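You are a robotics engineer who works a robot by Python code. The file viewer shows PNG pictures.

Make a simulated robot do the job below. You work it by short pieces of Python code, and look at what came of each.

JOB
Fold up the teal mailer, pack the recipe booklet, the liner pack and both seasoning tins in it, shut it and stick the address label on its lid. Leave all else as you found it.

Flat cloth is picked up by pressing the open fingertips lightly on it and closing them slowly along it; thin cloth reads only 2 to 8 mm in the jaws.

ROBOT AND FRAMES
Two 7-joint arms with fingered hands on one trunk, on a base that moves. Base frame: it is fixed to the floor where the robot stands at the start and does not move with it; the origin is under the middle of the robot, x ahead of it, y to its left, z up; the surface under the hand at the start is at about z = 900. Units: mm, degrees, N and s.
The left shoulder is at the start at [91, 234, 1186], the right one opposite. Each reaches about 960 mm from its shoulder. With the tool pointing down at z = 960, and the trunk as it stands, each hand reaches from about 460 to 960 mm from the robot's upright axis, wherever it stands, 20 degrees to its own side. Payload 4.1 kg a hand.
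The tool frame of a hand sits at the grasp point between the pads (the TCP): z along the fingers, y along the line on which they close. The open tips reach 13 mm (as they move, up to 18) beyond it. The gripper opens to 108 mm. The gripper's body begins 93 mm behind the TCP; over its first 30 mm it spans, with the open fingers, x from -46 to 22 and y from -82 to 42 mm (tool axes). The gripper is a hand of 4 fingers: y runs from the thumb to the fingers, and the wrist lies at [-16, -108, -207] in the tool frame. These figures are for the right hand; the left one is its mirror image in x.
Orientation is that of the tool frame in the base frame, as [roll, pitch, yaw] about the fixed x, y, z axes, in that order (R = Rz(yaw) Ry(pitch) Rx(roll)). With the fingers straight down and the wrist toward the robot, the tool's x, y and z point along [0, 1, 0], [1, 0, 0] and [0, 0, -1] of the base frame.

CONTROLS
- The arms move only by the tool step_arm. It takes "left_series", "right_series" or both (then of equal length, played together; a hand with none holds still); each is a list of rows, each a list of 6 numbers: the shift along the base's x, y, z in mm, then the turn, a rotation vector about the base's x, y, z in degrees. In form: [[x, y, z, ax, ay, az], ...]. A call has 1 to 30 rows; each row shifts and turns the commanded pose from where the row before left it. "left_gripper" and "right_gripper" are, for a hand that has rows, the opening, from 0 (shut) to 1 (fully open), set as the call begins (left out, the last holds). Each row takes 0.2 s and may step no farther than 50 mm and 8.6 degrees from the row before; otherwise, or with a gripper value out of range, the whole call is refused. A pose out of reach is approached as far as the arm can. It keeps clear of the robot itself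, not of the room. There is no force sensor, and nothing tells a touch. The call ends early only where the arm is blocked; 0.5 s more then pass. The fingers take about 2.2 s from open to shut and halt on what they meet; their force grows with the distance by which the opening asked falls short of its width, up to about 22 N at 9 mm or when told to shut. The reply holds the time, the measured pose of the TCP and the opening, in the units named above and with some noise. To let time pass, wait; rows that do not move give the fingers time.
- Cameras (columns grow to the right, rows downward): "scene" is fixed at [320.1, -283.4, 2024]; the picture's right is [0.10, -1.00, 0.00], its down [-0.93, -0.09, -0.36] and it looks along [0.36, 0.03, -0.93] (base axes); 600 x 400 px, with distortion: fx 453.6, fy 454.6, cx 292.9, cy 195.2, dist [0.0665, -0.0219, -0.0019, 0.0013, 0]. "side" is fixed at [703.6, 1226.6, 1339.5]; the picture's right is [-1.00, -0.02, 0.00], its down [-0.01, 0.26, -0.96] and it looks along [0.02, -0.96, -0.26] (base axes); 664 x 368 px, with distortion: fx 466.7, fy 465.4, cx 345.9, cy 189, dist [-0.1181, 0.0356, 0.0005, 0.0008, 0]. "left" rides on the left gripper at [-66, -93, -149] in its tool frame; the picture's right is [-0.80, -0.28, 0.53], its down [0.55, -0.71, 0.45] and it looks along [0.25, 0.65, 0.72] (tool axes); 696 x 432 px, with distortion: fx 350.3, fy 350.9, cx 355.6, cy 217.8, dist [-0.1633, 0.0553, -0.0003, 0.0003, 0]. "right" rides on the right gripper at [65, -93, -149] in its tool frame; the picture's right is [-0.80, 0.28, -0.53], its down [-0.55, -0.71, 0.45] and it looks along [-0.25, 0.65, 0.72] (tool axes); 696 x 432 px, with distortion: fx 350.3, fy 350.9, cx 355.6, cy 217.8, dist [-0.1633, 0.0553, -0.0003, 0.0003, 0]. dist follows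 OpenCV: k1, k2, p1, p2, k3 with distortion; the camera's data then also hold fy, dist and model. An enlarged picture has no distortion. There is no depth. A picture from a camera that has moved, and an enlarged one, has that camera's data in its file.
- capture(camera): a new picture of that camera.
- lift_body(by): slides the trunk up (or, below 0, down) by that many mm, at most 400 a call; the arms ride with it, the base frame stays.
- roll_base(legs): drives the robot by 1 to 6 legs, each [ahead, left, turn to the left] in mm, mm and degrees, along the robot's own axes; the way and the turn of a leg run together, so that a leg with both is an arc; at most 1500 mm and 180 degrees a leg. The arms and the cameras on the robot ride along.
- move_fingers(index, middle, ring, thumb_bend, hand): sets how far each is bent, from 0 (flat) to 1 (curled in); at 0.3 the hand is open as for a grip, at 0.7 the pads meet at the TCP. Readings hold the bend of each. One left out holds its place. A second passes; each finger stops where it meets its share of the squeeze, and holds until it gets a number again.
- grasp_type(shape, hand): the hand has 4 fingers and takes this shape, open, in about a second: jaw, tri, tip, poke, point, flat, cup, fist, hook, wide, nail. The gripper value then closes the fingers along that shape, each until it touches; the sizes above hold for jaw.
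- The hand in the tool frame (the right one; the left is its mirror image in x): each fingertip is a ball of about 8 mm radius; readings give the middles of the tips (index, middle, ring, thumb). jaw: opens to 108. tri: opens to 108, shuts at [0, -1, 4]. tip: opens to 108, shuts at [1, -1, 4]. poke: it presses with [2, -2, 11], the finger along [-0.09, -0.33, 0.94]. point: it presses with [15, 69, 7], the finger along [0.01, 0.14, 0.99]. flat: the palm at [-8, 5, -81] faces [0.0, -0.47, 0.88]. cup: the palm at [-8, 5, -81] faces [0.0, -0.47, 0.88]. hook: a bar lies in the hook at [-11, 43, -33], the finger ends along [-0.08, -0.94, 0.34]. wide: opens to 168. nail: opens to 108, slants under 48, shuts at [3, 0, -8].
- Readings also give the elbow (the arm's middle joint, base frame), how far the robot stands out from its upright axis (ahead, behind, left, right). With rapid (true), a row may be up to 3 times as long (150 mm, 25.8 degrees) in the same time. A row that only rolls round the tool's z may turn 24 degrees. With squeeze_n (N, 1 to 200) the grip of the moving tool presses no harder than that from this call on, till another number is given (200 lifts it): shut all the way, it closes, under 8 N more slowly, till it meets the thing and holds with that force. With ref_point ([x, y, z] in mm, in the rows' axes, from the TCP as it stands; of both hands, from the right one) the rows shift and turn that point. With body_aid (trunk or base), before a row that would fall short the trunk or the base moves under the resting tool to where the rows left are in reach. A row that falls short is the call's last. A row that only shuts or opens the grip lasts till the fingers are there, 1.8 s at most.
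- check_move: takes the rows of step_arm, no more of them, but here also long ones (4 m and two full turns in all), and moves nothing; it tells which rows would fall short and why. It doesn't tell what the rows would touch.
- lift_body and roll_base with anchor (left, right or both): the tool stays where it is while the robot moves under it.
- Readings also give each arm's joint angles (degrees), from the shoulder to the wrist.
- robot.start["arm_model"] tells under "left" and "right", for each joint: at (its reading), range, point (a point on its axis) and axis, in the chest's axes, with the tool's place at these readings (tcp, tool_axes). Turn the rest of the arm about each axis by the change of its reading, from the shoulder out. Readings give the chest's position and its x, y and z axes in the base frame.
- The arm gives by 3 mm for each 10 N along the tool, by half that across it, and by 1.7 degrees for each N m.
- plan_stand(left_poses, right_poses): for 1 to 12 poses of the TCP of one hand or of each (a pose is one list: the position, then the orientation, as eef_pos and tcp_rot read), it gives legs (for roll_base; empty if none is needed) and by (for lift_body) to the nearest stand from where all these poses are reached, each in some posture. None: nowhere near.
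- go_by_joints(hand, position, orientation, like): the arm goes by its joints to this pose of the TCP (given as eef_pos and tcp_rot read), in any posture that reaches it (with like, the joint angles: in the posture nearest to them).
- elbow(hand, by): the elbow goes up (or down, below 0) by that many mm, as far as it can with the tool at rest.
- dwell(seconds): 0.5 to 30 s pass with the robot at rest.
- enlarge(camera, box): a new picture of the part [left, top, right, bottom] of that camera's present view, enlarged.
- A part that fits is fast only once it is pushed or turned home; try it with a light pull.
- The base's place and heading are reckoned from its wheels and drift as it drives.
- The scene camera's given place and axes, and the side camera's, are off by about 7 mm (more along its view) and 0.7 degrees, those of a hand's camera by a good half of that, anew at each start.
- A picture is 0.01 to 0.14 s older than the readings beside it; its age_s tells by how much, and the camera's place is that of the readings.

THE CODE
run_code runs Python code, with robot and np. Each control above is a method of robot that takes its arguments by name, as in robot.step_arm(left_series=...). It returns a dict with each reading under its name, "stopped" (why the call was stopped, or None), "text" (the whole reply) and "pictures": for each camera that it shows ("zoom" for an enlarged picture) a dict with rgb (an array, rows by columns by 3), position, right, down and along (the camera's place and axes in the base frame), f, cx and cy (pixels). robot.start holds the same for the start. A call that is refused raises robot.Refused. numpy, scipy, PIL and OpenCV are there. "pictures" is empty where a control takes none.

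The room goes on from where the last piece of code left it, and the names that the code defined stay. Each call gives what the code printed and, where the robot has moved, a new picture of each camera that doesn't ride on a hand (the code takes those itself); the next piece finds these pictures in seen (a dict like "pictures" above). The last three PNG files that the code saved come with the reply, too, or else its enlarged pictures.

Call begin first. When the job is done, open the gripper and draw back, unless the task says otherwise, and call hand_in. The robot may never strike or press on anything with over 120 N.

Request:
begin()

```text
The code runs in /workdir/runs/start0.
t: 0.0
left_eef_pos: [643.9, 198.8, 1172.8]
left_tcp_rot: [-179.9, 0.1, 89.9]
left_grip_width: 107.8
left_shape: jaw
left_bend: [0.3, 0.3, 0.3, 0.3]
left_fingertips: [[-8.8, 61.5, 3.8], [9.3, 60.4, 4.7], [27.7, 61.7, 0.1], [6.8, -60.4, 2.2]]
left_joint angles: [80.8, 62.6, -48.0, 117.8, 70.7, -95.7, 68.2]
left_elbow: [374.0, 488.9, 1238.9]
right_eef_pos: [616.5, -322.4, 1194.0]
right_tcp_rot: [-179.9, -0.1, 90.0]
right_grip_width: 107.6
right_shape: jaw
right_bend: [0.3, 0.3, 0.3, 0.3]
right_fingertips: [[9.4, 61.3, 4.2], [-10.2, 62.3, 3.6], [-28.2, 62.2, 0.5], [-7.1, -60.5, 1.9]]
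right_joint angles: [72.9, 75.7, -32.7, 95.8, -102.3, 92.8, -146.5]
right_elbow: [302.4, -547.4, 1242.6]
trunk travel left (down, up): [-675.0, 265.0]
robot x, y, heading: [2.0, -1.0, -0.6]
stands out: [726.0, 289.0, 560.0, 628.0]
chest position: [5.0, -0.0, 1168.3]
chest axes: [[1.0, 0.0, -0.0042], [0.0, 1.0, 0.0005], [0.0042, -0.0005, 1.0]]
at 0 s; pictures: scene, side
```

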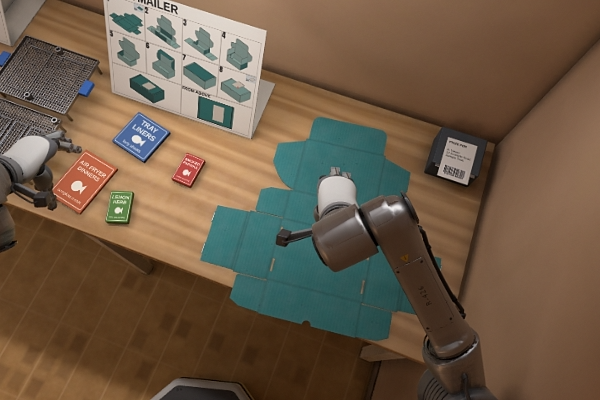

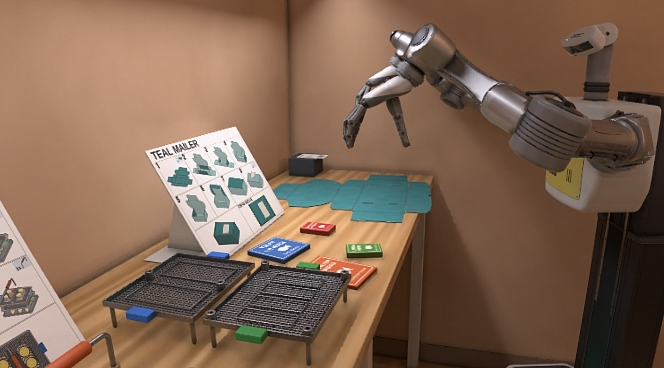

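```python
from PIL import Image
import json
print(robot.start.keys())
print(json.dumps(robot.start['arm_model'], default=str)[:4000])
def sv(p,name): Image.fromarray(np.asarray(p['rgb']).astype(np.uint8)).save(name)
r=robot.enlarge(camera='scene',box=[95,0,275,145]); sv(r['pictures']['zoom'],'a.png'); print({k:v for k,v in r['pictures']['zoom'].items() if k!='rgb'})
r=robot.enlarge(camera='side',box=[140,120,290,265]); sv(r['pictures']['zoom'],'b.png')
r=robot.capture(camera='right'); sv(r['pictures']['right'],'c.png'); print({k:v for k,v in r['pictures']['right'].items() if k!='rgb'})
```

```text
dict_keys(['stopped', 'text', 't', 'left_eef_pos', 'left_tcp_rot', 'left_grip_width', 'left_shape', 'left_bend', 'left_fingertips', 'left_joint angles', 'left_elbow', 'right_eef_pos', 'right_tcp_rot', 'right_grip_width', 'right_shape', 'right_bend', 'right_fingertips', 'right_joint angles', 'right_elbow', 'trunk travel left (down, up)', 'robot x, y, heading', 'stands out', 'chest position', 'chest axes', 'pictures', 'arm_model'])
{"left": {"at": [80.79, 62.56, -47.99, 117.78, 70.73, -95.74, 68.24], "range": [[-66.0, 170.0], [-23.0, 147.0], [-147.0, 147.0], [2.0, 144.0], [-164.0, 164.0], [-115.0, 115.0], [-172.0, 172.0]], "point": [[65.1, 166.3, 0.5], [86.5, 234.5, 18.0], [166.1, 316.4, 30.1], [371.6, 486.5, 70.9], [424.7, 398.9, 111.9], [524.9, 215.7, 216.8], [558.3, 215.7, 173.2]], "axis": [[0.0012, -0.9555, -0.295], [0.1561, -0.2912, 0.9438], [-0.693, -0.7132, -0.1054], [0.355, -0.2103, -0.9109], [-0.2322, 0.924, -0.3039], [-0.7376, -0.371, -0.5642], [-0.6077, 0.0002, 0.7942]], "slides": [false, false, false, false, false, false, false], "tcp": [634.6, 199.4, 10.7], "tool_axes": [[-0.0001, 1.0, -0.0004], [1.0, 0.0001, 0.0073], [0.0073, -0.0004, -1.0]]}, "right": {"at": [72.95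, 75.75, -32.71, 95.77, -102.3, 92.81, -146.52], "range": [[-66.0, 170.0], [-23.0, 147.0], [-147.0, 147.0], [2.0, 144.0], [-164.0, 164.0], [-115.0, 115.0], [-172.0, 172.0]], "point": [[65.1, -165.1, 0.7], [85.8, -234.1, 15.5], [143.0, -332.9, 27.9], [298.2, -548.7, 74.6], [382.7, -516.0, 137.4], [495.9, -337.8, 237.8], [529.4, -337.9, 194.1]], "axis": [[-0.0012, -0.9552, 0.296], [-0.2894, -0.283, -0.9144], [0.4982, -0.8602, 0.1085], [-0.5313, -0.2039, 0.8223], [0.6317, 0.5514, 0.5449], [-0.4384, 0.8338, -0.3356], [0.6076, -0.0002, -0.7943]], "slides": [false, false, false, false, false, false, false], "tcp": [605.7, -321.7, 31.7], "tool_axes": [[-0.0003, 1.0, -0.0004], [1.0, 0.0003, 0.0072], [0.0072, -0.0004, -1.0]]}}
{'position': array([ 320.1, -283.4, 2024. ]), 'right': array([ 0.095 , -0.9955,  0.    ]), 'down': array([-0.9279, -0.0885, -0.3623]), 'along': array([ 0.3607,  0.0344, -0.9321]), 'f': 1256.7, 'cx': 595.8, 'cy': 532.2, 'age_s': 0.098}
{'position': array([ 523.4, -257.4, 1341.9]), 'right': array([ 0.2835, -0.7978,  0.532 ]), 'down': array([-0.7059, -0.5492, -0.4474]), 'along': array([ 0.6491, -0.2486, -0.7189]), 'f': 350.3, 'cx': 355.6, 'cy': 217.8, 'fy': 350.9, 'dist': array([-0.1633,  0.0553, -0.0003,  0.0003,  0.    ]), 'model': 'radial', 'age_s': 0.117}
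at 0 s; pictures: a.png, b.png, c.png
```

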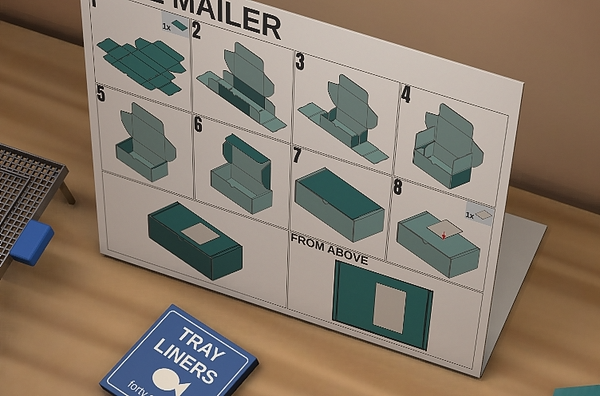

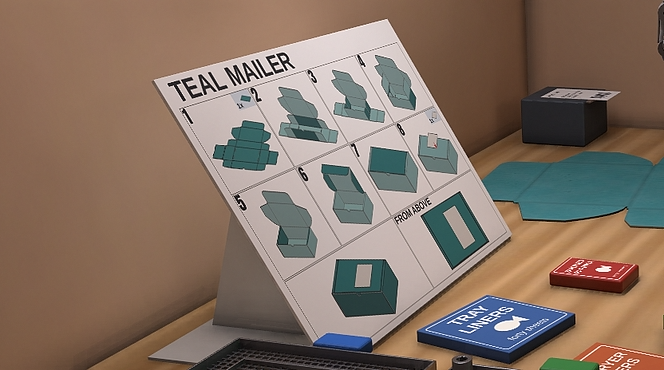

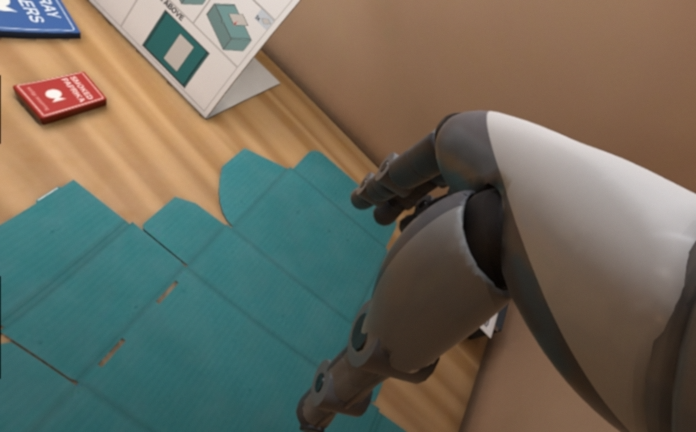

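```python
r=robot.enlarge(camera='scene',box=[105,0,195,60]); sv(r['pictures']['zoom'],'a.png')
r=robot.enlarge(camera='scene',box=[175,15,265,75]); sv(r['pictures']['zoom'],'b.png')
r=robot.enlarge(camera='scene',box=[105,30,195,90]); sv(r['pictures']['zoom'],'c.png')
print(r['pictures']['zoom']['rgb'].shape)
```

```text
(396, 600, 3)
at 0 s; pictures: a.png, b.png, c.png
```

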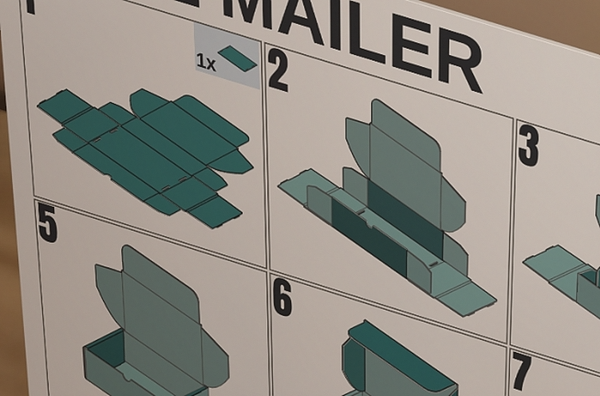

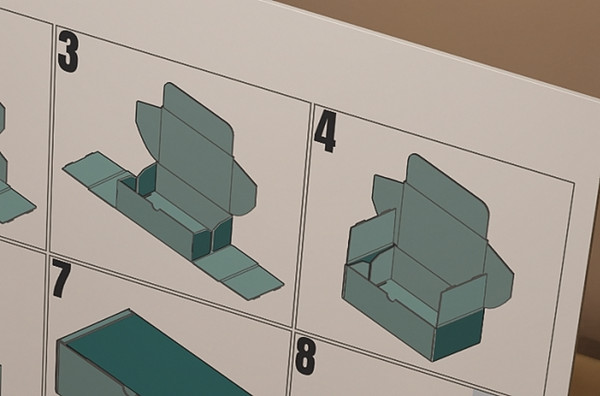

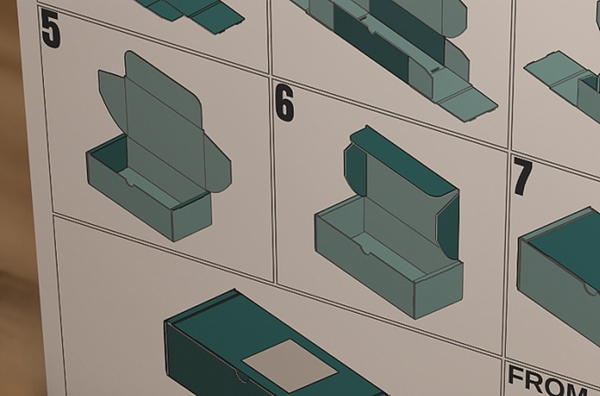

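```python
r=robot.enlarge(camera='scene',box=[175,50,265,110]); sv(r['pictures']['zoom'],'a.png')
r=robot.enlarge(camera='scene',box=[120,65,250,145]); sv(r['pictures']['zoom'],'b.png')
r=robot.enlarge(camera='scene',box=[400,115,520,195]); sv(r['pictures']['zoom'],'c.png')
```

```text
at 0 s; pictures: a.png, b.png, c.png
```

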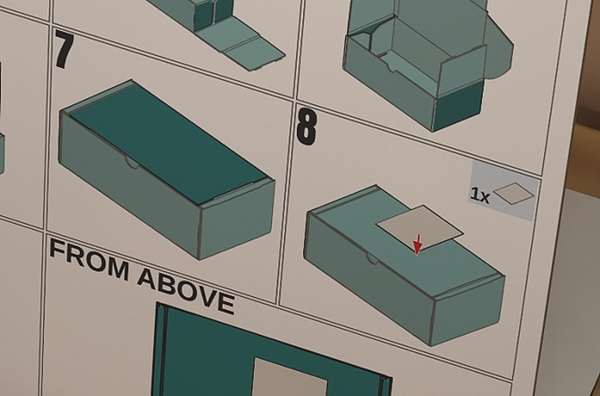

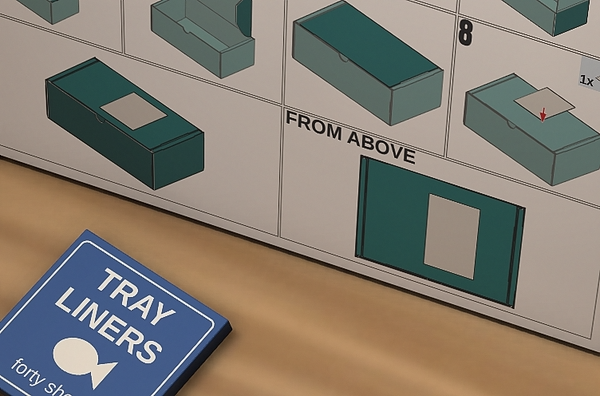

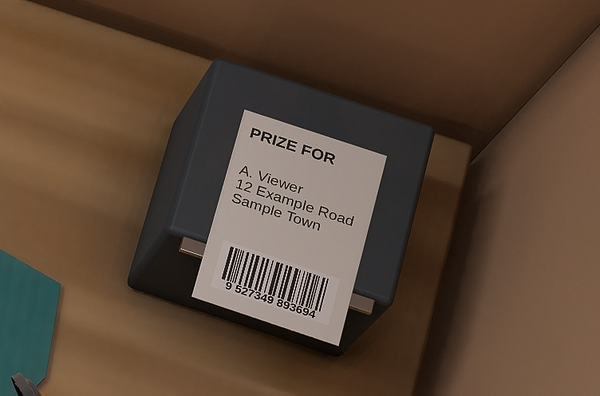

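```python
import cv2
from scipy.spatial.transform import Rotation as Rot
np.set_printoptions(precision=1,suppress=True,linewidth=160)
def K(p): return np.array([[p['f'],0,p['cx']],[0,p.get('fy',p['f']),p['cy']],[0,0,1.]])
def Rc(p):
    M=np.array([p['right'],p['down'],p['along']],float).T
    u,s,v=np.linalg.svd(M); return u@v
def ray(p,uv):
    d=np.array(p.get('dist',np.zeros(5)),float)
    n=cv2.undistortPointsIter(np.array([[uv]],float),K(p),d,None,None,(3,50,1e-9))[0,0]
    v=Rc(p)@np.array([n[0],n[1],1.]); return np.array(p['position'],float),v/np.linalg.norm(v)
def onz(p,uv,z):
    o,v=ray(p,uv); return o+v*(z-o[2])/v[2]
def proj(p,X):
    X=np.atleast_2d(np.array(X,float)); c=(X-p['position'])@Rc(p)
    d=np.array(p.get('dist',np.zeros(5)),float)
    return cv2.projectPoints(c,np.zeros(3),np.zeros(3),K(p),d)[0][:,0]
def tri(*obs):
    A=np.zeros((3,3));b=np.zeros(3)
    rs=[ray(p,uv) for p,uv in obs]
    for o,v in rs:
        M=np.eye(3)-np.outer(v,v);A+=M;b+=M@o
    X=np.linalg.solve(A,b)
    return X,[round(float(np.linalg.norm(np.cross(X-o,v))),1) for o,v in rs]
S0=robot.start['pictures']['scene']; D0=robot.start['pictures']['side']
print({k:v for k,v in S0.items() if k!='rgb'})
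for n,uv in dict(tl=(315,118),tr=(386,131),bl=(231,303),br=(388,340),left1=(201,259),left2=(218,206),tablecorner=(494,143),edge1=(60,223),edge2=(420,362)).items():
    print(n,onz(S0,uv,900))
print(tri((S0,(231,303)),(D0,(430,210))))
print(tri((S0,(201,259)),(D0,(403,222))))
print(tri((S0,(218,206)),(D0,(352,220))))
```

```text
{'position': array([ 320.1, -283.4, 2024. ]), 'right': array([ 0.1, -1. ,  0. ]), 'down': array([-0.9, -0.1, -0.4]), 'along': array([ 0.4,  0. , -0.9]), 'f': 453.6, 'cx': 292.9, 'cy': 195.2, 'fy': 454.6, 'dist': array([ 0.1, -0. , -0. ,  0. ,  0. ]), 'model': 'radial', 'age_s': 0.098}
tl [ 994.4 -282.   900. ]
tr [ 971.  -482.9  900. ]
bl [ 461.9 -118.9  900. ]
br [ 413.6 -498.6  900. ]
left1 [562.  -28.1 900. ]
left2 [706.  -48.6 900. ]
tablecorner [ 959.4 -775.9  900. ]
edge1 [621.9 344.9 900. ]
edge2 [ 373.2 -571.9  900. ]
(array([ 470. , -121.5,  906.9]), [9.0, 9.0])
(array([565.8, -28.8, 900.8]), [3.9, 3.9])
(array([710.8, -48.4, 898.5]), [4.1, 4.1])
at 0 s; pictures: none, as the robot has not moved
```

```python
for uv in [(378,362),(366,398),(380,372),(374,398)]:
    print(uv,onz(S0,uv,0),onz(S0,uv,80))
for uv in [(494,143),(480,200),(465,270),(264,68),(420,120)]:
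    print(uv,onz(S0,uv,900))
print(tri((S0,(560,85)),(D0,(289,60))))
r=robot.enlarge(camera='scene',box=[330,280,510,400]); sv(r['pictures']['zoom'],'a.png')
r=robot.enlarge(camera='side',box=[260,130,450,240]); sv(r['pictures']['zoom'],'b.png')
r=robot.capture(camera='left'); sv(r['pictures']['left'],'c.png')
```

```text
(378, 362) [ 397.7 -630.7    0. ] [ 394.6 -617.    80. ]
(366, 398) [ 258.  -585.2    0. ] [ 260.4 -573.3   80. ]
(380, 372) [ 360.3 -639.6    0. ] [ 358.7 -625.6   80. ]
(374, 398) [ 261.3 -617.3    0. ] [ 263.6 -604.1   80. ]
(494, 143) [ 959.4 -775.9  900. ]
(480, 200) [ 787.7 -730.5  900. ]
(465, 270) [ 597.9 -684.2  900. ]
(264, 68) [1148.2 -118.3  900. ]
(420, 120) [1014.5 -576.6  900. ]
(array([ 926.3, -726.2, 1320. ]), [63.8, 63.8])
at 0 s; pictures: a.png, b.png, c.png
```

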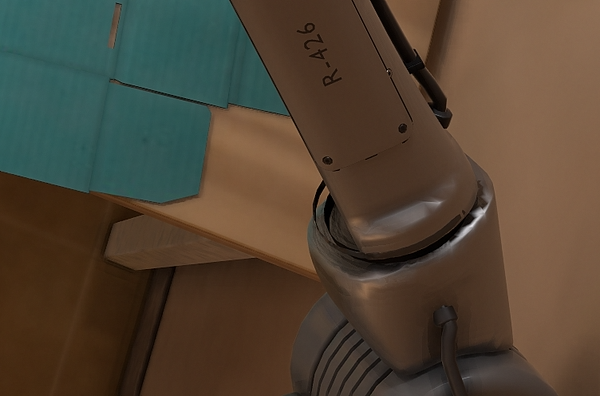

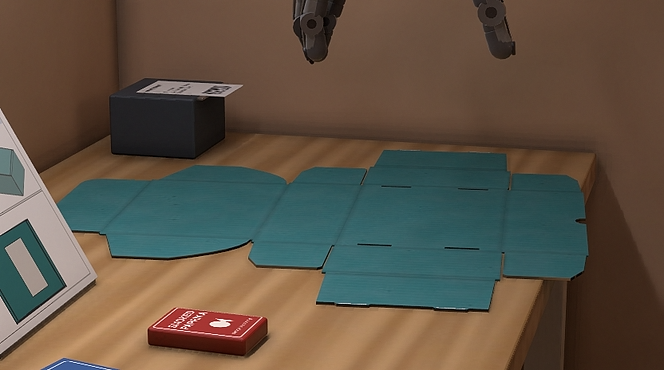

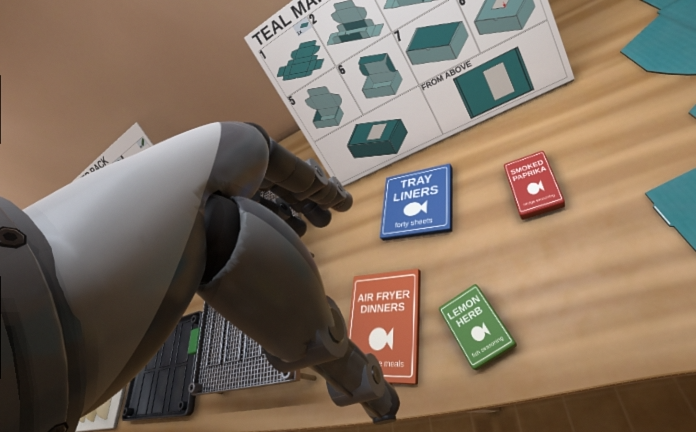

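```python
AM=robot.start['arm_model']
st=dict(robot.start)
def upd(r):
    global st
    for k,v in r.items():
        if k not in('pictures',): st[k]=v
    if r.get('stopped'): print('STOPPED:',r['stopped'])
    return r
def chest(s=None):
    s=s or st
    return np.array(s['chest position'],float),np.array(s['chest axes'],float).T
def fk(h,q,ch=None):
    m=AM[h]; Rm=np.eye(3); t=np.zeros(3); pts=[];axs=[]
    for i in range(7):
        p=np.array(m['point'][i]);a=np.array(m['axis'][i]);a=a/np.linalg.norm(a)
        pts.append(Rm@p+t);axs.append(Rm@a)
        Ri=Rot.from_rotvec(a*np.radians(q[i]-m['at'][i])).as_matrix()
        t=Rm@(p-Ri@p)+t; Rm=Rm@Ri
    P=Rm@np.array(m['tcp'])+t; Rt=Rm@np.array(m['tool_axes']).T
    c,C=ch or chest()
    return C@P+c,C@Rt,np.array(pts)@C.T+c,np.array(axs)@C.T
for h in('left','right'):
    P,Rt,pts,axs=fk(h,st[h+'_joint angles']);print(P,st[h+'_eef_pos']);print(pts)
WN=np.array([0.259,0.966,0]); W0=np.array([398,-640,0])
def walld(p): return float((np.array(p)-W0)@WN)
print(walld(st['right_elbow']))
r=upd(robot.elbow(hand='right',by=-100)); print(r['text']); print(walld(st['right_elbow']))
```

```text
[ 639.7  199.6 1176.7] [643.9, 198.8, 1172.8]
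[[  70.1  166.3 1168.6]
 [  91.6  234.5 1186.1]
 [ 171.2  316.4 1197.9]
 [ 376.7  486.6 1238. ]
 [ 430.   399.  1278.7]
 [ 530.7  215.8 1383.1]
 [ 563.9  215.8 1339.4]]
[ 610.8 -321.3 1196.8] [616.5, -322.4, 1194.0]
[[  70.1 -165.1 1168.6]
 [  90.9 -234.1 1183.3]
 [ 148.2 -332.9 1195.3]
 [ 303.7 -548.6 1241.1]
 [ 388.5 -515.9 1303.4]
 [ 502.  -337.6 1403.4]
 [ 535.3 -337.7 1359.5]]
64.69120000000001
t: 1.3
left_eef_pos: [644.2, 198.6, 1173.2]
left_tcp_rot: [-179.9, 0.1, 89.9]
left_grip_width: 107.8
left_shape: jaw
left_bend: [0.3, 0.3, 0.3, 0.3]
left_fingertips: [[-8.8, 61.5, 3.8], [9.3, 60.4, 4.7], [27.7, 61.7, 0.1], [6.8, -60.4, 2.2]]
left_joint angles: [80.6, 62.5, -47.8, 117.8, 70.6, -95.8, 68.2]
left_elbow: [379.7, 487.8, 1234.3]
right_eef_pos: [616.4, -322.1, 1193.9]
right_tcp_rot: [-179.9, -0.2, 90.0]
right_grip_width: 107.6
right_shape: jaw
right_bend: [0.3, 0.3, 0.3, 0.3]
right_fingertips: [[9.4, 61.3, 4.2], [-10.2, 62.3, 3.6], [-28.2, 62.2, 0.5], [-7.1, -60.5, 1.9]]
right_joint angles: [62.0, 56.0, -1.7, 96.9, -123.3, 115.4, -156.0]
right_elbow: [367.9, -499.4, 1144.3]
trunk travel left (down, up): [-675.0, 265.0]
robot x, y, heading: [1.9, -1.0, -0.6]
stands out: [727.0, 289.0, 561.0, 581.0]
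chest position: [4.7, -1.7, 1168.8]
chest axes: [[1.0, -0.0001, -0.0043], [0.0001, 1.0, 0.0003], [0.0043, -0.0003, 1.0]]
128.02370000000002
at 1 s; pictures: scene, side
```

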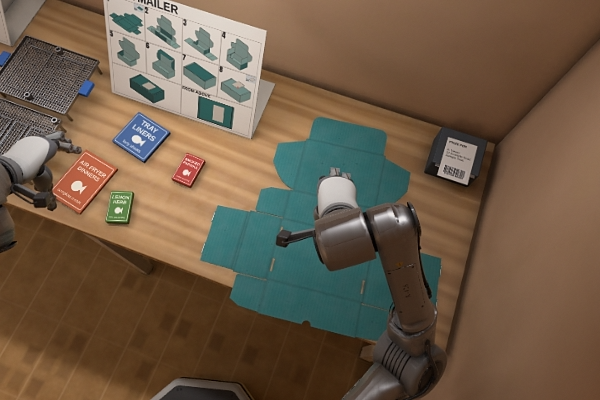

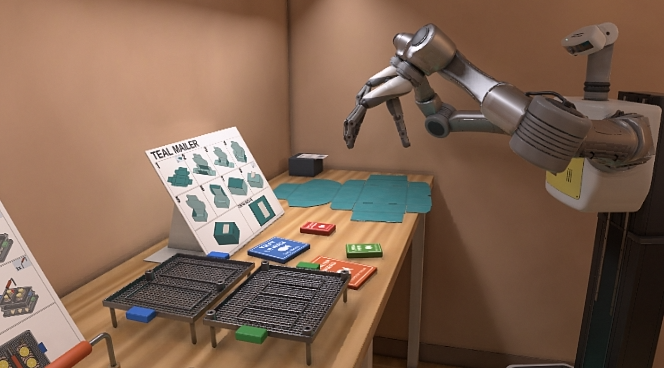

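```python
from scipy.spatial.transform import Slerp
def RM(rpy): return Rot.from_euler('xyz',rpy,degrees=True).as_matrix()
def RPY(R): return Rot.from_matrix(R).as_euler('xyz',degrees=True)
def rv(ax,deg):
    ax=np.array(ax,float); return Rot.from_rotvec(ax/np.linalg.norm(ax)*np.radians(deg)).as_matrix()
X_,Y_,Z_=np.eye(3)
RD=np.array([[0,1,0],[1,0,0],[0,0,-1.]]).T
def pose(h): return np.array(st[h+'_eef_pos'],float),RM(st[h+'_tcp_rot'])
CMD={h:pose(h) for h in('left','right')}
def sync(h=None):
    for k in ([h] if h else ['left','right']): CMD[k]=pose(k)
def nrows(a,b,v,w):
    return max(1,int(np.ceil(max(np.linalg.norm(b[0]-a[0])/v,np.degrees(Rot.from_matrix(b[1]@a[1].T).magnitude())/w)-1e-6)))
def seg(a,b,n):
    d=np.r_[(b[0]-a[0])/n,np.degrees(Rot.from_matrix(b[1]@a[1].T).as_rotvec())/n]
    return [d.tolist() for _ in range(n)]
def plan(left=None,right=None,v=30,w=6):
    W={h:x for h,x in(('left',left),('right',right)) if x is not None}
    for h in W:
        if isinstance(W[h],tuple): W[h]=[W[h]]
    m=max(len(x) for x in W.values())
    cur={h:CMD[h] for h in W}; rows={h:[] for h in W}
    for i in range(m):
        nx={}
        for h in W:
            t=W[h][min(i,len(W[h])-1)]
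            nx[h]=(np.array(t[0],float) if t[0] is not None else cur[h][0], t[1] if t[1] is not None else cur[h][1])
        n=max(nrows(cur[h],nx[h],v,w) for h in W)
        for h in W: rows[h]+=seg(cur[h],nx[h],n)
        cur=nx
    return rows,cur
def rep(hs=('left','right')):
    for h in hs:
        P,R=pose(h); e=P-CMD[h][0]; er=np.degrees(Rot.from_matrix(R@CMD[h][1].T).as_rotvec())
        print(h,'P',P,'err',e,'rot err',er,'w',st[h+'_grip_width'],'q',np.round(st[h+'_joint angles']).astype(int),'elb',np.round(st[h+'_elbow']).astype(int),('wall %.0f'%walld(st[h+'_elbow'])) if h=='right' else '')
def move(left=None,right=None,v=30,w=6,lg=None,rg=None,quiet=False,**kw):
    rows,end=plan(left,right,v,w); N=len(next(iter(rows.values())))
    for i in range(0,N,30):
        a={h+'_series':rows[h][i:i+30] for h in rows}
        if lg is not None: a['left_gripper']=lg
        if rg is not None: a['right_gripper']=rg
        r=upd(robot.step_arm(**a,**kw))
        if r.get('stopped'):
            print(r['text'][:500]); 
            for h in rows: CMD[h]=end[h]
            rep(rows.keys())
            for h in rows: sync(h)
            return False
    for h in rows: CMD[h]=end[h]
    if not quiet: rep(rows.keys())
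    return True
def check(left=None,right=None):
    rows,end=plan(left,right,1e4,170)
    r=robot.check_move(**{h+'_series':rows[h] for h in rows}); print(r['text']); return r
def cap(c,name=None):
    r=robot.capture(camera=c); p=r['pictures'][c]
    if name: sv(p,name)
    return p
def zoom(c,box,name=None):
    r=robot.enlarge(camera=c,box=[int(b) for b in box]); p=r['pictures']['zoom']
    if name: sv(p,name)
    return p
check(left=([640,380,1200],RD),right=([600,40,1200],RD))
move(left=([640,380,1200],RD),right=([600,-150,1200],RD))
move(right=([600,40,1200],RD))
```

```text
every row is in reach
left fingertips at the last pose, as now bent (base frame): [[700.0, 371.0, 1197.0], [700.0, 390.0, 1197.0], [701.0, 408.0, 1201.0], [578.0, 387.0, 1199.0]]
right fingertips at the last pose, as now bent (base frame): [[659.0, 49.0, 1197.0], [660.0, 30.0, 1197.0], [660.0, 12.0, 1201.0], [537.0, 33.0, 1199.0]]
left P [ 640.5  381.1 1199.6] err [ 0.5  1.1 -0.4] rot err [-0.1  0.1 -0.1] w 107.8 q [ 72  81 -39 110  80 -87  46] elb [ 276  565 1250] 
right P [ 595.4 -150.9 1201.6] err [-4.6 -0.9  1.6] rot err [-0.3  0.  -0. ] w 107.6 q [  84   55  -35  101 -112  108 -126] elb [ 404 -443 1246] wall 192
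right P [ 599.6   40.7 1200.3] err [-0.4  0.7  0.3] rot err [-0.3  0.1 -0.1] w 107.6 q [ 103   36  -56   87 -109  101 -111] elb [ 446 -295 1321] wall 346
at 6 s; pictures: scene, side
```

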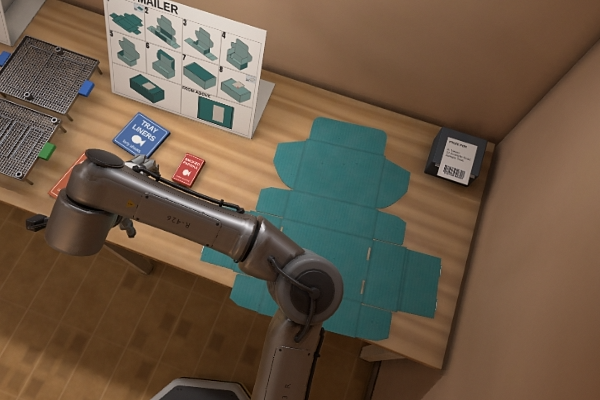

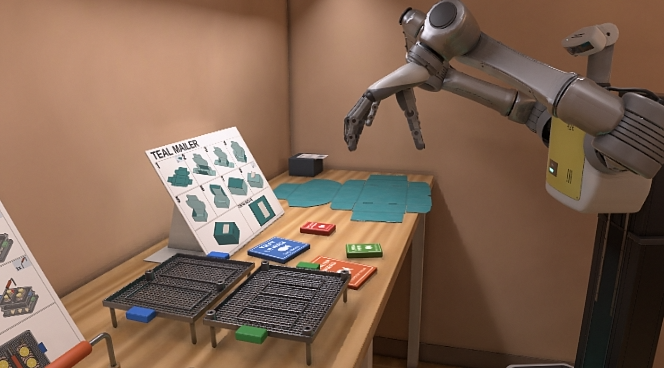

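```python
r=upd(robot.lift_body(by=220,anchor='both')); rep(); print(st['chest position'],st['trunk travel left (down, up)'])
r=upd(robot.elbow(hand='right',by=-250)); rep()
Z1=zoom('scene',[190,105,460,350],'a.png')
```

```text
left P [ 640.5  380.7 1200.5] err [0.5 0.7 0.5] rot err [-0.1  0.1 -0.1] w 107.8 q [ 48  80 -47 120  58 -66  56] elb [ 243  589 1384] 
right P [ 599.6   41.1 1199.8] err [-0.4  1.1 -0.2] rot err [-0.3  0.1 -0. ] w 107.6 q [  86   33  -67   99 -125   90  -98] elb [ 466 -310 1418] wall 336
[6.1, 1.5, 1389.5] [-895.0, 45.0]
left P [ 640.8  381.1 1199.6] err [ 0.8  1.1 -0.4] rot err [-0.1  0.1 -0.1] w 107.8 q [ 48  80 -47 120  58 -66  56] elb [ 246  587 1384] 
right P [ 599.2   38.9 1199.7] err [-0.8 -1.1 -0.3] rot err [-0.2  0.1 -0. ] w 107.6 q [  59   14  -29  104 -159  116 -130] elb [ 428 -250 1221] wall 384
at 11 s; pictures: scene, side, a.png
```

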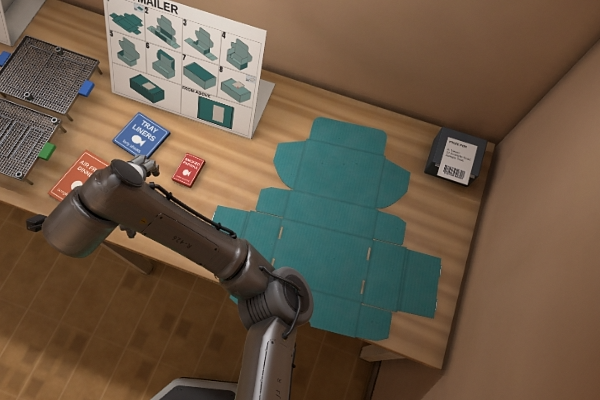

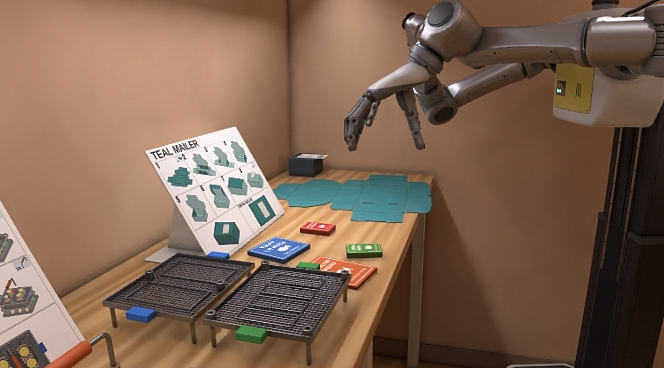

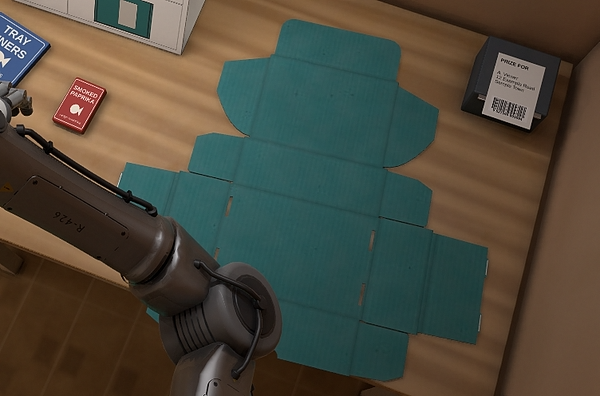

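```python
from PIL import ImageDraw
def ortho(ps,z,O,yaw,ur,vr,s=2,name=None,grid=50):
    # frame: u = forward axis (yaw from x), v = left axis. image: up = +u, left=+v
    if isinstance(ps,dict): ps=[ps]
    eu=np.array([np.cos(np.radians(yaw)),np.sin(np.radians(yaw)),0]); ev=np.array([-eu[1],eu[0],0])
    us=np.arange(ur[1],ur[0],-1/s); vs=np.arange(vr[1],vr[0],-1/s)
    U,V=np.meshgrid(us,vs,indexing='ij')
    X=np.array([O[0],O[1],z])+U[...,None]*eu+V[...,None]*ev
    out=np.zeros(U.shape+(3,),np.uint8)
    for p in ps:
        c=(X.reshape(-1,3)-p['position'])@Rc(p); x=c[:,0]/c[:,2];y=c[:,1]/c[:,2]
        d=np.array(p.get('dist',np.zeros(5)),float); r2=x*x+y*y; k=1+d[0]*r2+d[1]*r2*r2
        xd=x*k+2*d[2]*x*y+d[3]*(r2+2*x*x); yd=y*k+d[2]*(r2+2*y*y)+2*d[3]*x*y
        mx=(xd*p['f']+p['cx']).reshape(U.shape).astype(np.float32); my=(yd*p.get('fy',p['f'])+p['cy']).reshape(U.shape).astype(np.float32)
        im=np.asarray(p['rgb']).astype(np.uint8)
        w=cv2.remap(im,mx,my,cv2.INTER_CUBIC); ok=(mx>1)&(my>1)&(mx<im.shape[1]-2)&(my<im.shape[0]-2)&(c[:,2].reshape(U.shape)>0)&(r2.reshape(U.shape)<3)
        out[ok]=w[ok]
    I=Image.fromarray(out); D=ImageDraw.Draw(I,'RGBA')
    if grid:
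        for u in range(int(np.ceil(ur[0]/grid))*grid,int(ur[1])+1,grid):
            y=(ur[1]-u)*s; D.line([(0,y),(I.width,y)],fill=(255,255,0,60)); D.text((2,y),str(u),fill=(255,255,0,255))
        for v in range(int(np.ceil(vr[0]/grid))*grid,int(vr[1])+1,grid):
            x=(vr[1]-v)*s; D.line([(x,0),(x,I.height)],fill=(255,255,0,60)); D.text((x+2,2),str(v),fill=(255,255,0,255))
    if name: I.save(name)
    return I
zs=[zoom('scene',[x,y,x+120,y+80]) for x in(195,290,340) for y in(110,185,262)]
ortho(zs,903,(590,-323),-7.2,(-180,430),(-320,320),1.7,'a.png')
ortho([S0],903,(590,-323),-7.2,(-180,430),(-320,320),1.5,'b.png')
```

```text
at 11 s; pictures: a.png, b.png
```

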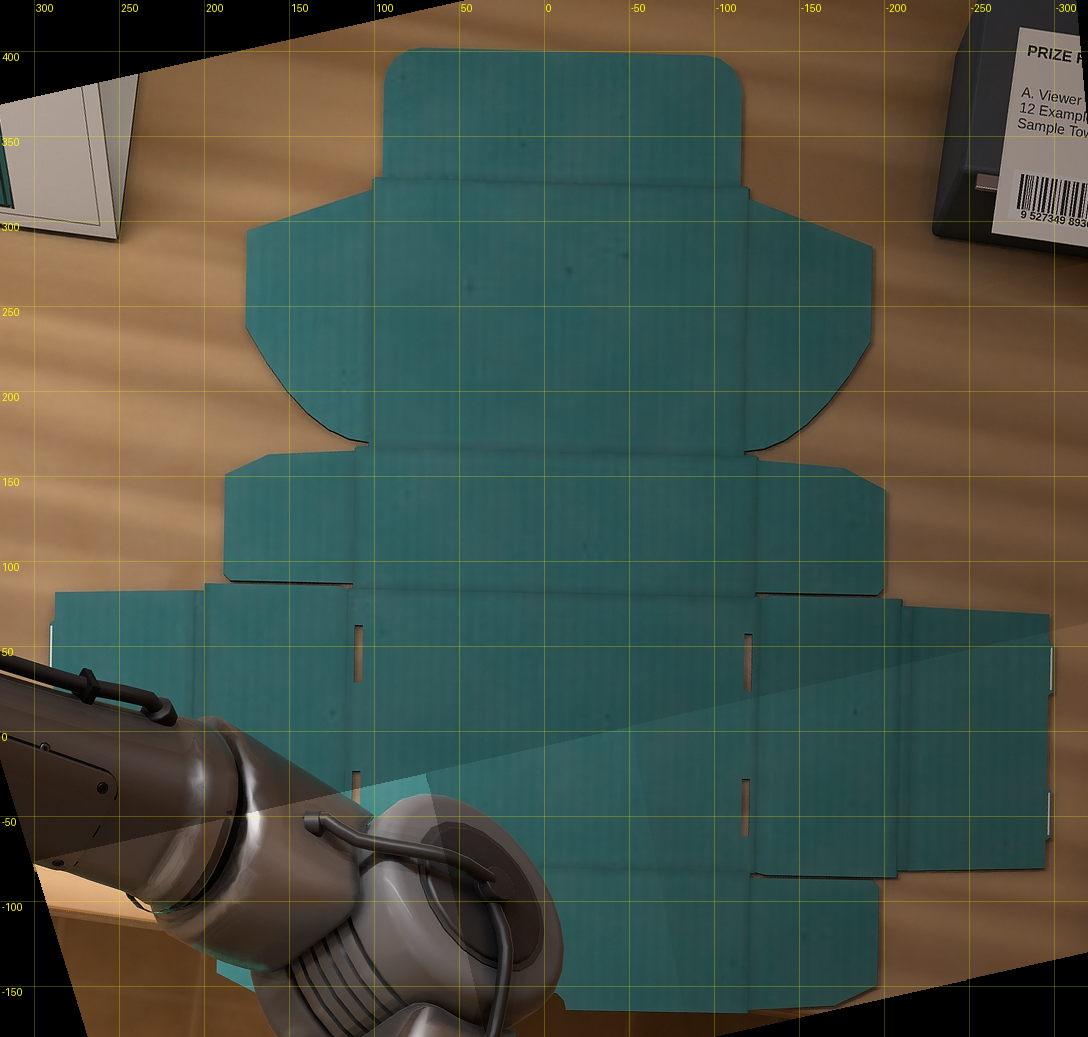

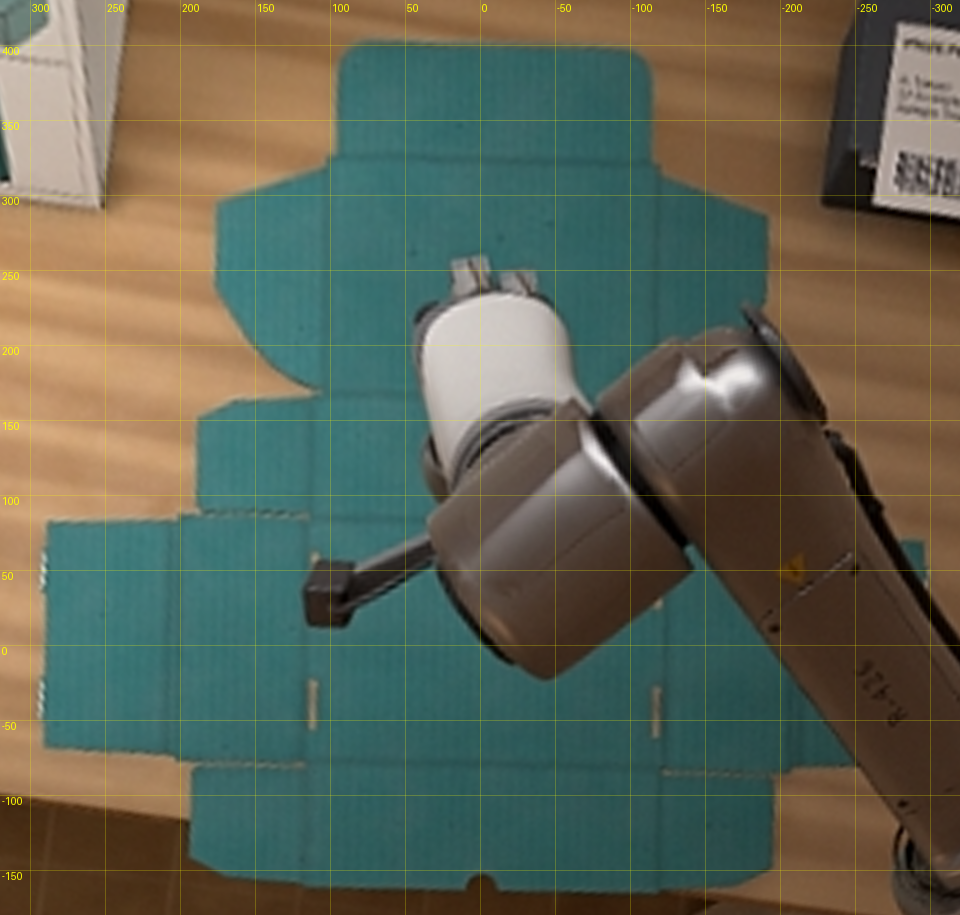

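```python
def tips(h):
    P,R=pose(h); return np.array(st[h+'_fingertips'])@R.T+P
def shape(h,s):
    r=upd(robot.grasp_type(shape=s,hand=h)); return r
move(left=([640,380,1250],RD))
ims=[]
def handpic(h='left',c='side',m=55):
    P,R=pose(h); uv=proj(D0 if c=='side' else S0,P+R@np.array([0,0,-70]))[0]
    return zoom(c,[uv[0]-m*1.8,uv[1]-m,uv[0]+m*1.8,uv[1]+m])
for s,g in(('jaw',None),('jaw',0),('point',None),('poke',None),('flat',None),('nail',0.4),('nail',0.0),('hook',None),('wide',None)):
    shape('left',s)
    if g is not None: upd(robot.step_arm(left_series=[[0]*6],left_gripper=g))
    print(s,g,st['left_grip_width'],st['left_bend'],st['left_fingertips'])
    ims.append(np.asarray(handpic(m=62)['rgb'])[:,130:530])
def grid(ims,n,name):
    h=max(i.shape[0] for i in ims);w=max(i.shape[1] for i in ims)
    G=np.zeros((h*int(np.ceil(len(ims)/n)),w*n,3),np.uint8)
    for k,i in enumerate(ims): G[(k//n)*h:(k//n)*h+i.shape[0],(k%n)*w:(k%n)*w+i.shape[1]]=i
    Image.fromarray(G).save(name)
grid(ims,3,'a.png')
```

```text
left P [ 641.2  381.2 1253.1] err [1.2 1.2 3.1] rot err [-0.1  0.1 -0.1] w 107.8 q [ 53  82 -44 119  64 -71  54] elb [ 249  585 1410] 
jaw None 107.8 [0.3, 0.3, 0.3, 0.3] [[-8.8, 61.5, 3.8], [9.8, 62.4, 4.5], [27.7, 61.7, 0.1], [6.8, -60.4, 2.2]]
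jaw 0 0.0 [0.71, 0.71, 0.71, 0.71] [[-8.6, 3.3, 3.8], [9.5, 3.4, 3.0], [26.4, 4.2, 0.1], [-1.8, -6.8, 2.3]]
point None 103.6 [0.27, 0.98, 0.97, 1.0] [[-15.7, 68.8, -1.2], [11.3, -8.7, -59.1], [27.3, -11.2, -62.1], [-10.8, 35.2, -27.8]]
poke None 0.0 [0.67, 0.92, 0.92, 1.0] [[-2.1, 7.0, 4.5], [10.5, -3.5, -49.7], [26.8, -7.6, -52.6], [-7.1, -0.6, -43.8]]
flat None 103.5 [0.02, 0.02, 0.04, 0.32] [[-11.9, 101.1, -23.0], [12.4, 111.8, -17.3], [35.1, 99.9, -21.7], [-13.7, 51.9, -28.0]]
nail 0.4 43.7 [0.6, 0.93, 0.95, 0.3] [[0.5, 29.3, -7.6], [9.7, -4.3, -50.7], [27.1, -7.4, -60.6], [1.3, -30.7, -9.9]]
nail 0.0 0.0 [0.74, 0.93, 0.95, 0.29] [[-3.0, 5.0, -6.6], [9.7, -4.3, -50.7], [27.1, -7.4, -60.6], [-1.9, -8.1, -8.2]]
hook None 40.0 [0.41, 0.48, 0.55, 0.73] [[-9.0, 51.9, -13.3], [10.9, 42.7, -8.8], [30.8, 35.9, -17.0], [-11.9, 45.3, -22.1]]
wide None 157.6 [0.14, 0.17, 0.15, 0.0] [[-8.1, 88.7, -18.0], [10.3, 85.7, -15.5], [27.9, 84.2, -18.3], [9.7, -83.8, -10.7]]
at 33 s; pictures: scene, side, a.png
```

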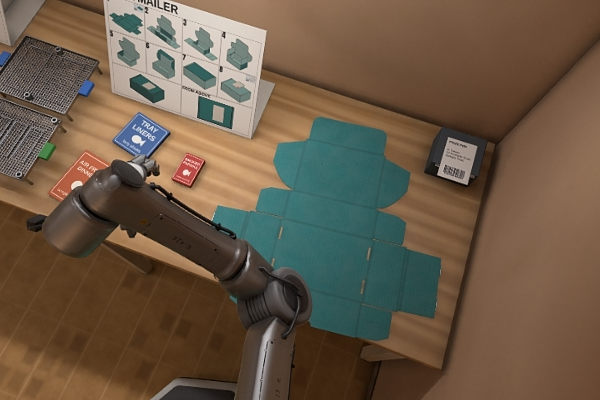

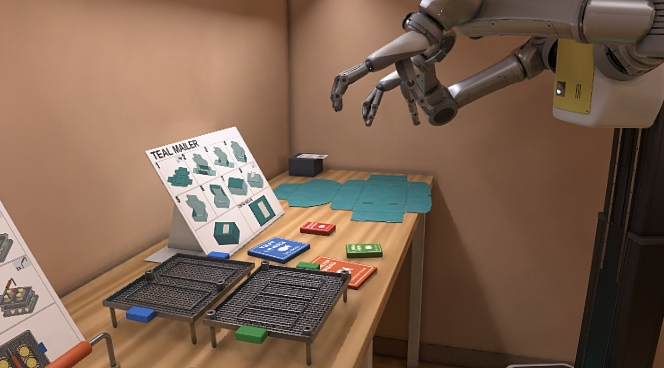

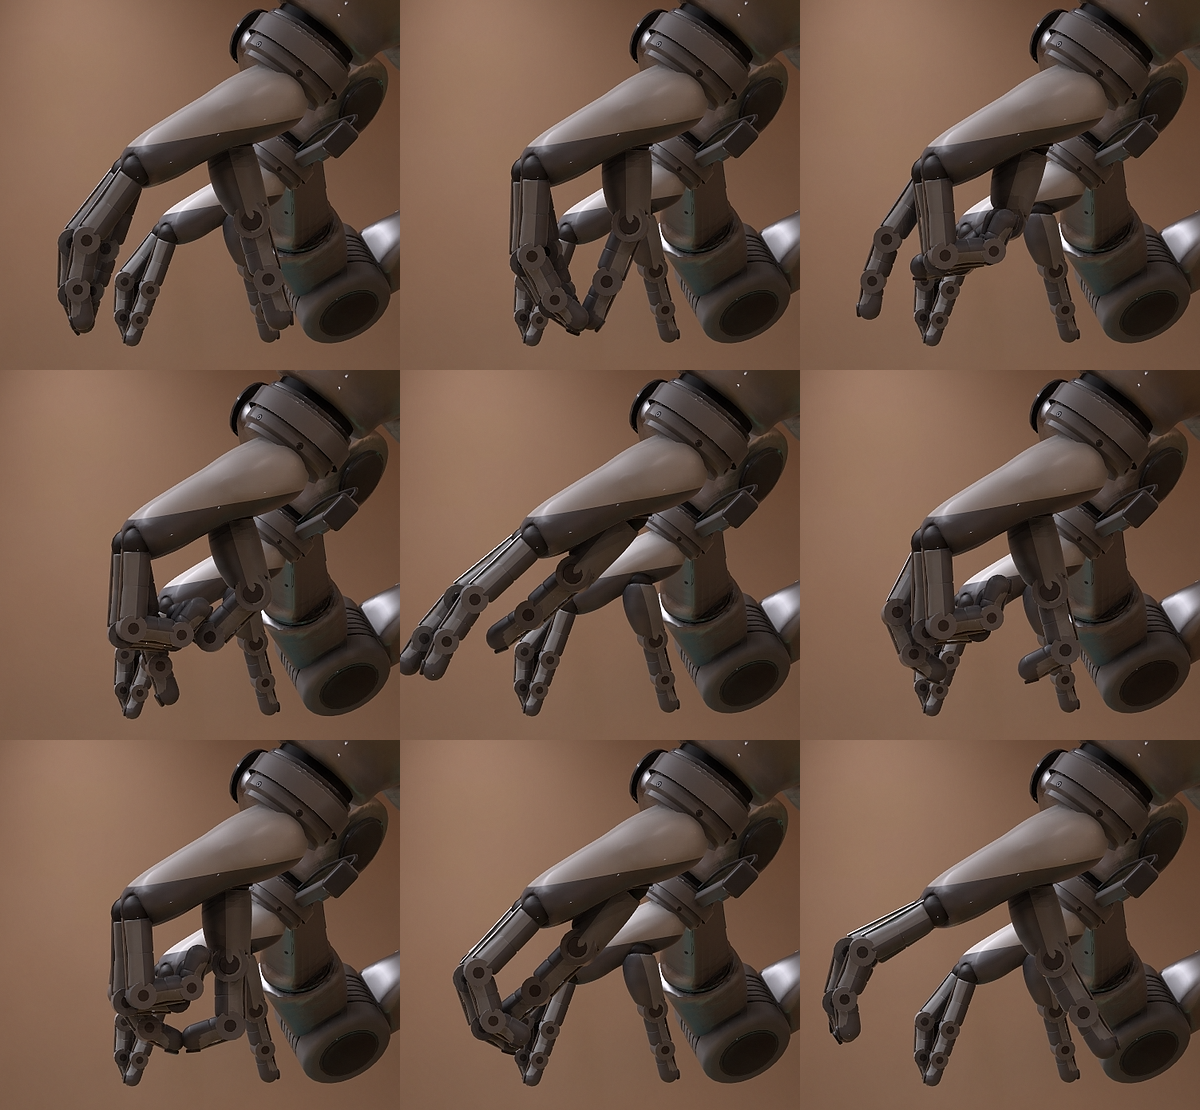

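```python
move(left=([700,560,1300],RD))
ims=[]
def tippic(h='left',m=31,off=(0,0,-20)):
    P,R=pose(h); uv=proj(D0,P+R@np.array(off))[0]
    return zoom('side',[uv[0]-m*1.8,uv[1]-m,uv[0]+m*1.8,uv[1]+m])
NP={}
for s,g in(('nail',0.44),('nail',1.0),('jaw',1.0),('jaw',0.15)):
    shape('left',s)
    if g is not None: upd(robot.step_arm(left_series=[[0]*6],left_gripper=g)); upd(robot.dwell(seconds=0.5))
    print(s,g,st['left_grip_width'],st['left_bend'],st['left_fingertips'])
    p=tippic(m=36);NP[(s,g)]=(p,pose('left'),tips('left'))
    im=np.asarray(p['rgb']).copy()
    for t in tips('left'):
        u=proj(p,t)[0]; cv2.circle(im,(int(u[0]),int(u[1])),2,(255,0,0),-1)
    ims.append(im)
print(p['f'],np.linalg.norm(pose('left')[0]-p['position']))
grid(ims,2,'a.png')
```

```text
left P [ 700.8  562.3 1297.8] err [ 0.8  2.3 -2.2] rot err [-0.2  0.2 -0.1] w 167.7 q [ 58  83 -42  86  81 -67  19] elb [ 253  583 1427] 
nail 0.44 48.3 [0.58, 0.93, 0.95, 0.31] [[0.2, 31.7, -6.8], [9.3, -3.9, -51.6], [27.5, -8.5, -60.3], [1.8, -31.6, -8.6]]
nail 1.0 105.7 [0.3, 0.93, 0.95, 0.31] [[-0.4, 61.8, 3.3], [9.3, -3.9, -51.6], [27.5, -8.5, -60.3], [6.7, -61.7, 1.8]]
jaw 1.0 105.6 [0.3, 0.3, 0.3, 0.31] [[-8.2, 61.9, 3.3], [9.6, 62.0, 3.6], [27.9, 61.7, 0.2], [6.7, -61.7, 1.8]]
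jaw 0.15 15.9 [0.64, 0.64, 0.64, 0.65] [[-9.2, 16.4, 4.3], [9.9, 16.0, 4.0], [28.5, 16.4, 0.3], [0.1, -16.3, 3.8]]
2331.7 665.5955603818282
at 46 s; pictures: scene, side, a.png
```

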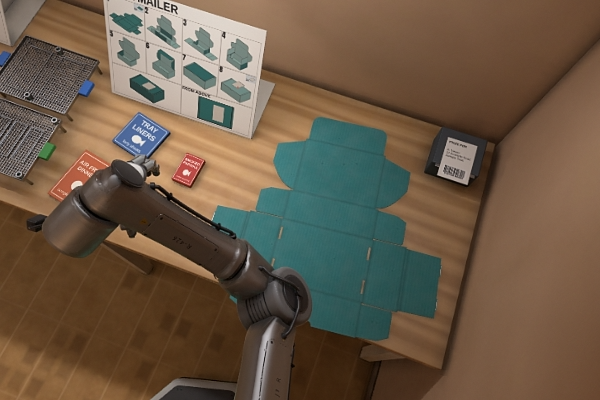

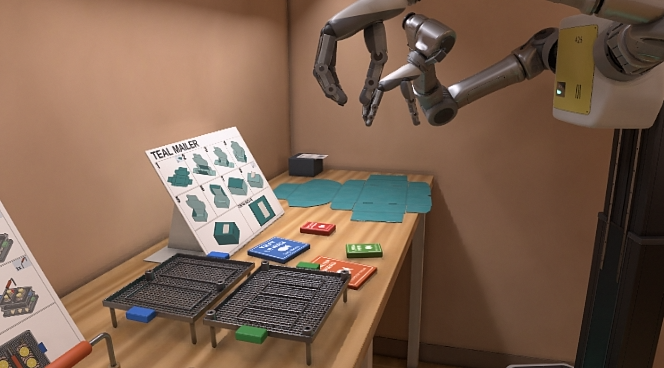

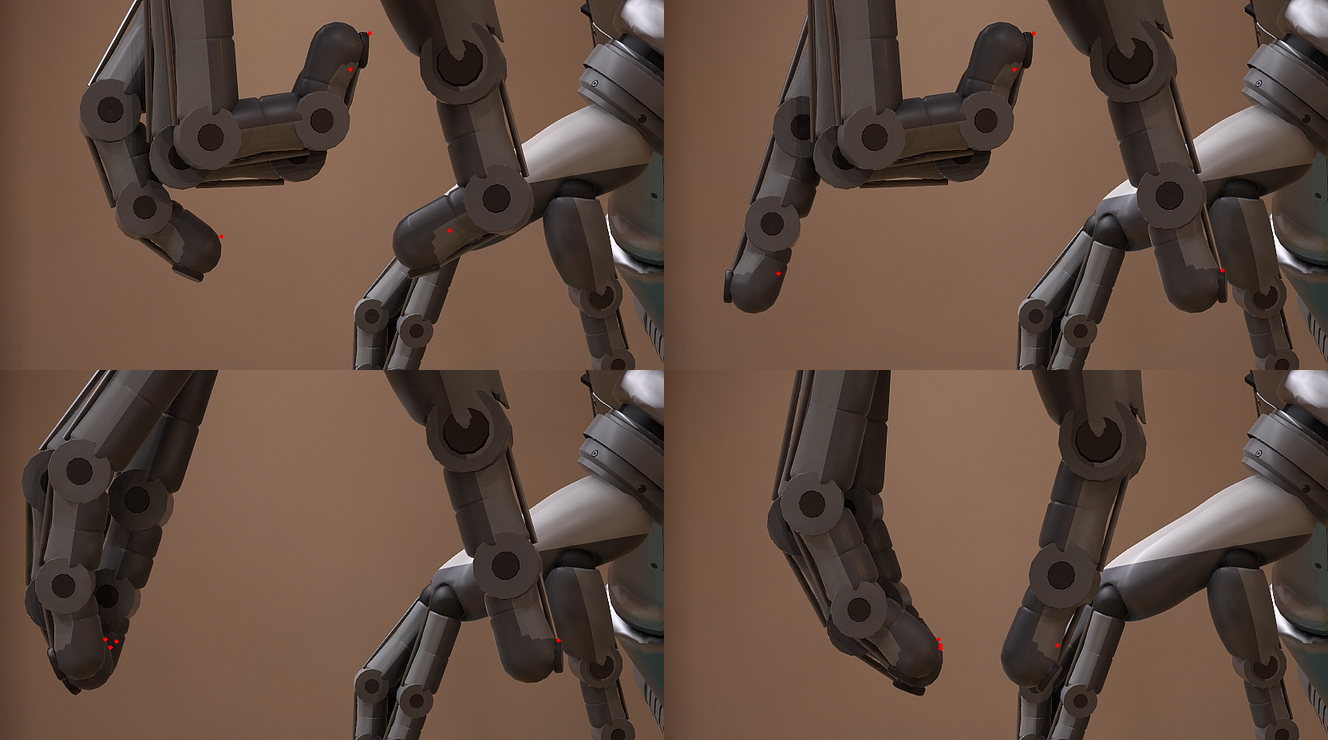

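```python
shape('left','jaw')
move(left=([560,300,1200],RD),right=([560,-120,1200],RD))
r=upd(robot.roll_base(legs=[[18,160,0],[0,0,-14.4]])); print(r['text'])
sync()
```

```text
left P [ 557.9  300.6 1202.4] err [-2.1  0.6  2.4] rot err [-0.1  0.  -0. ] w 104.8 q [ 46  80 -47 138  51 -76  72] elb [ 241  588 1382] 
right P [ 560.2 -121.2 1199. ] err [ 0.2 -1.2 -1. ] rot err [-0.3  0.2 -0.1] w 107.6 q [  62   50  -43  120 -130   99 -113] elb [ 394 -453 1329] wall 179
t: 53.3
left_eef_pos: [631.5, 312.6, 1202.6]
left_tcp_rot: [-179.9, 0.0, 76.1]
left_grip_width: 104.8
left_shape: jaw
left_bend: [0.31, 0.3, 0.3, 0.32]
left_fingertips: [[-9.2, 59.0, 4.0], [9.6, 61.3, 4.1], [28.1, 62.1, -0.3], [6.4, -60.9, 2.3]]
left_joint angles: [46.0, 80.3, -47.0, 138.3, 50.9, -76.0, 72.1]
left_elbow: [392.3, 670.8, 1382.3]
right_eef_pos: [533.5, -96.4, 1198.3]
right_tcp_rot: [-179.9, 0.3, 76.1]
right_grip_width: 107.6
right_shape: jaw
right_bend: [0.3, 0.3, 0.3, 0.3]
right_fingertips: [[9.4, 61.3, 4.2], [-10.2, 62.3, 3.6], [-28.2, 62.2, 0.5], [-7.1, -60.5, 1.9]]
right_joint angles: [62.1, 49.7, -42.8, 119.8, -129.5, 99.4, -112.9]
right_elbow: [292.9, -379.7, 1325.4]
trunk travel left (down, up): [-897.0, 43.0]
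robot x, y, heading: [23.5, 156.3, -14.3]
stands out: [643.0, 289.0, 656.0, 534.0]
chest position: [24.0, 154.4, 1390.9]
chest axes: [[0.9708, -0.2397, -0.0039], [0.2397, 0.9708, -0.0002], [0.0038, -0.0007, 1.0]]
at 53 s; pictures: scene, side
```

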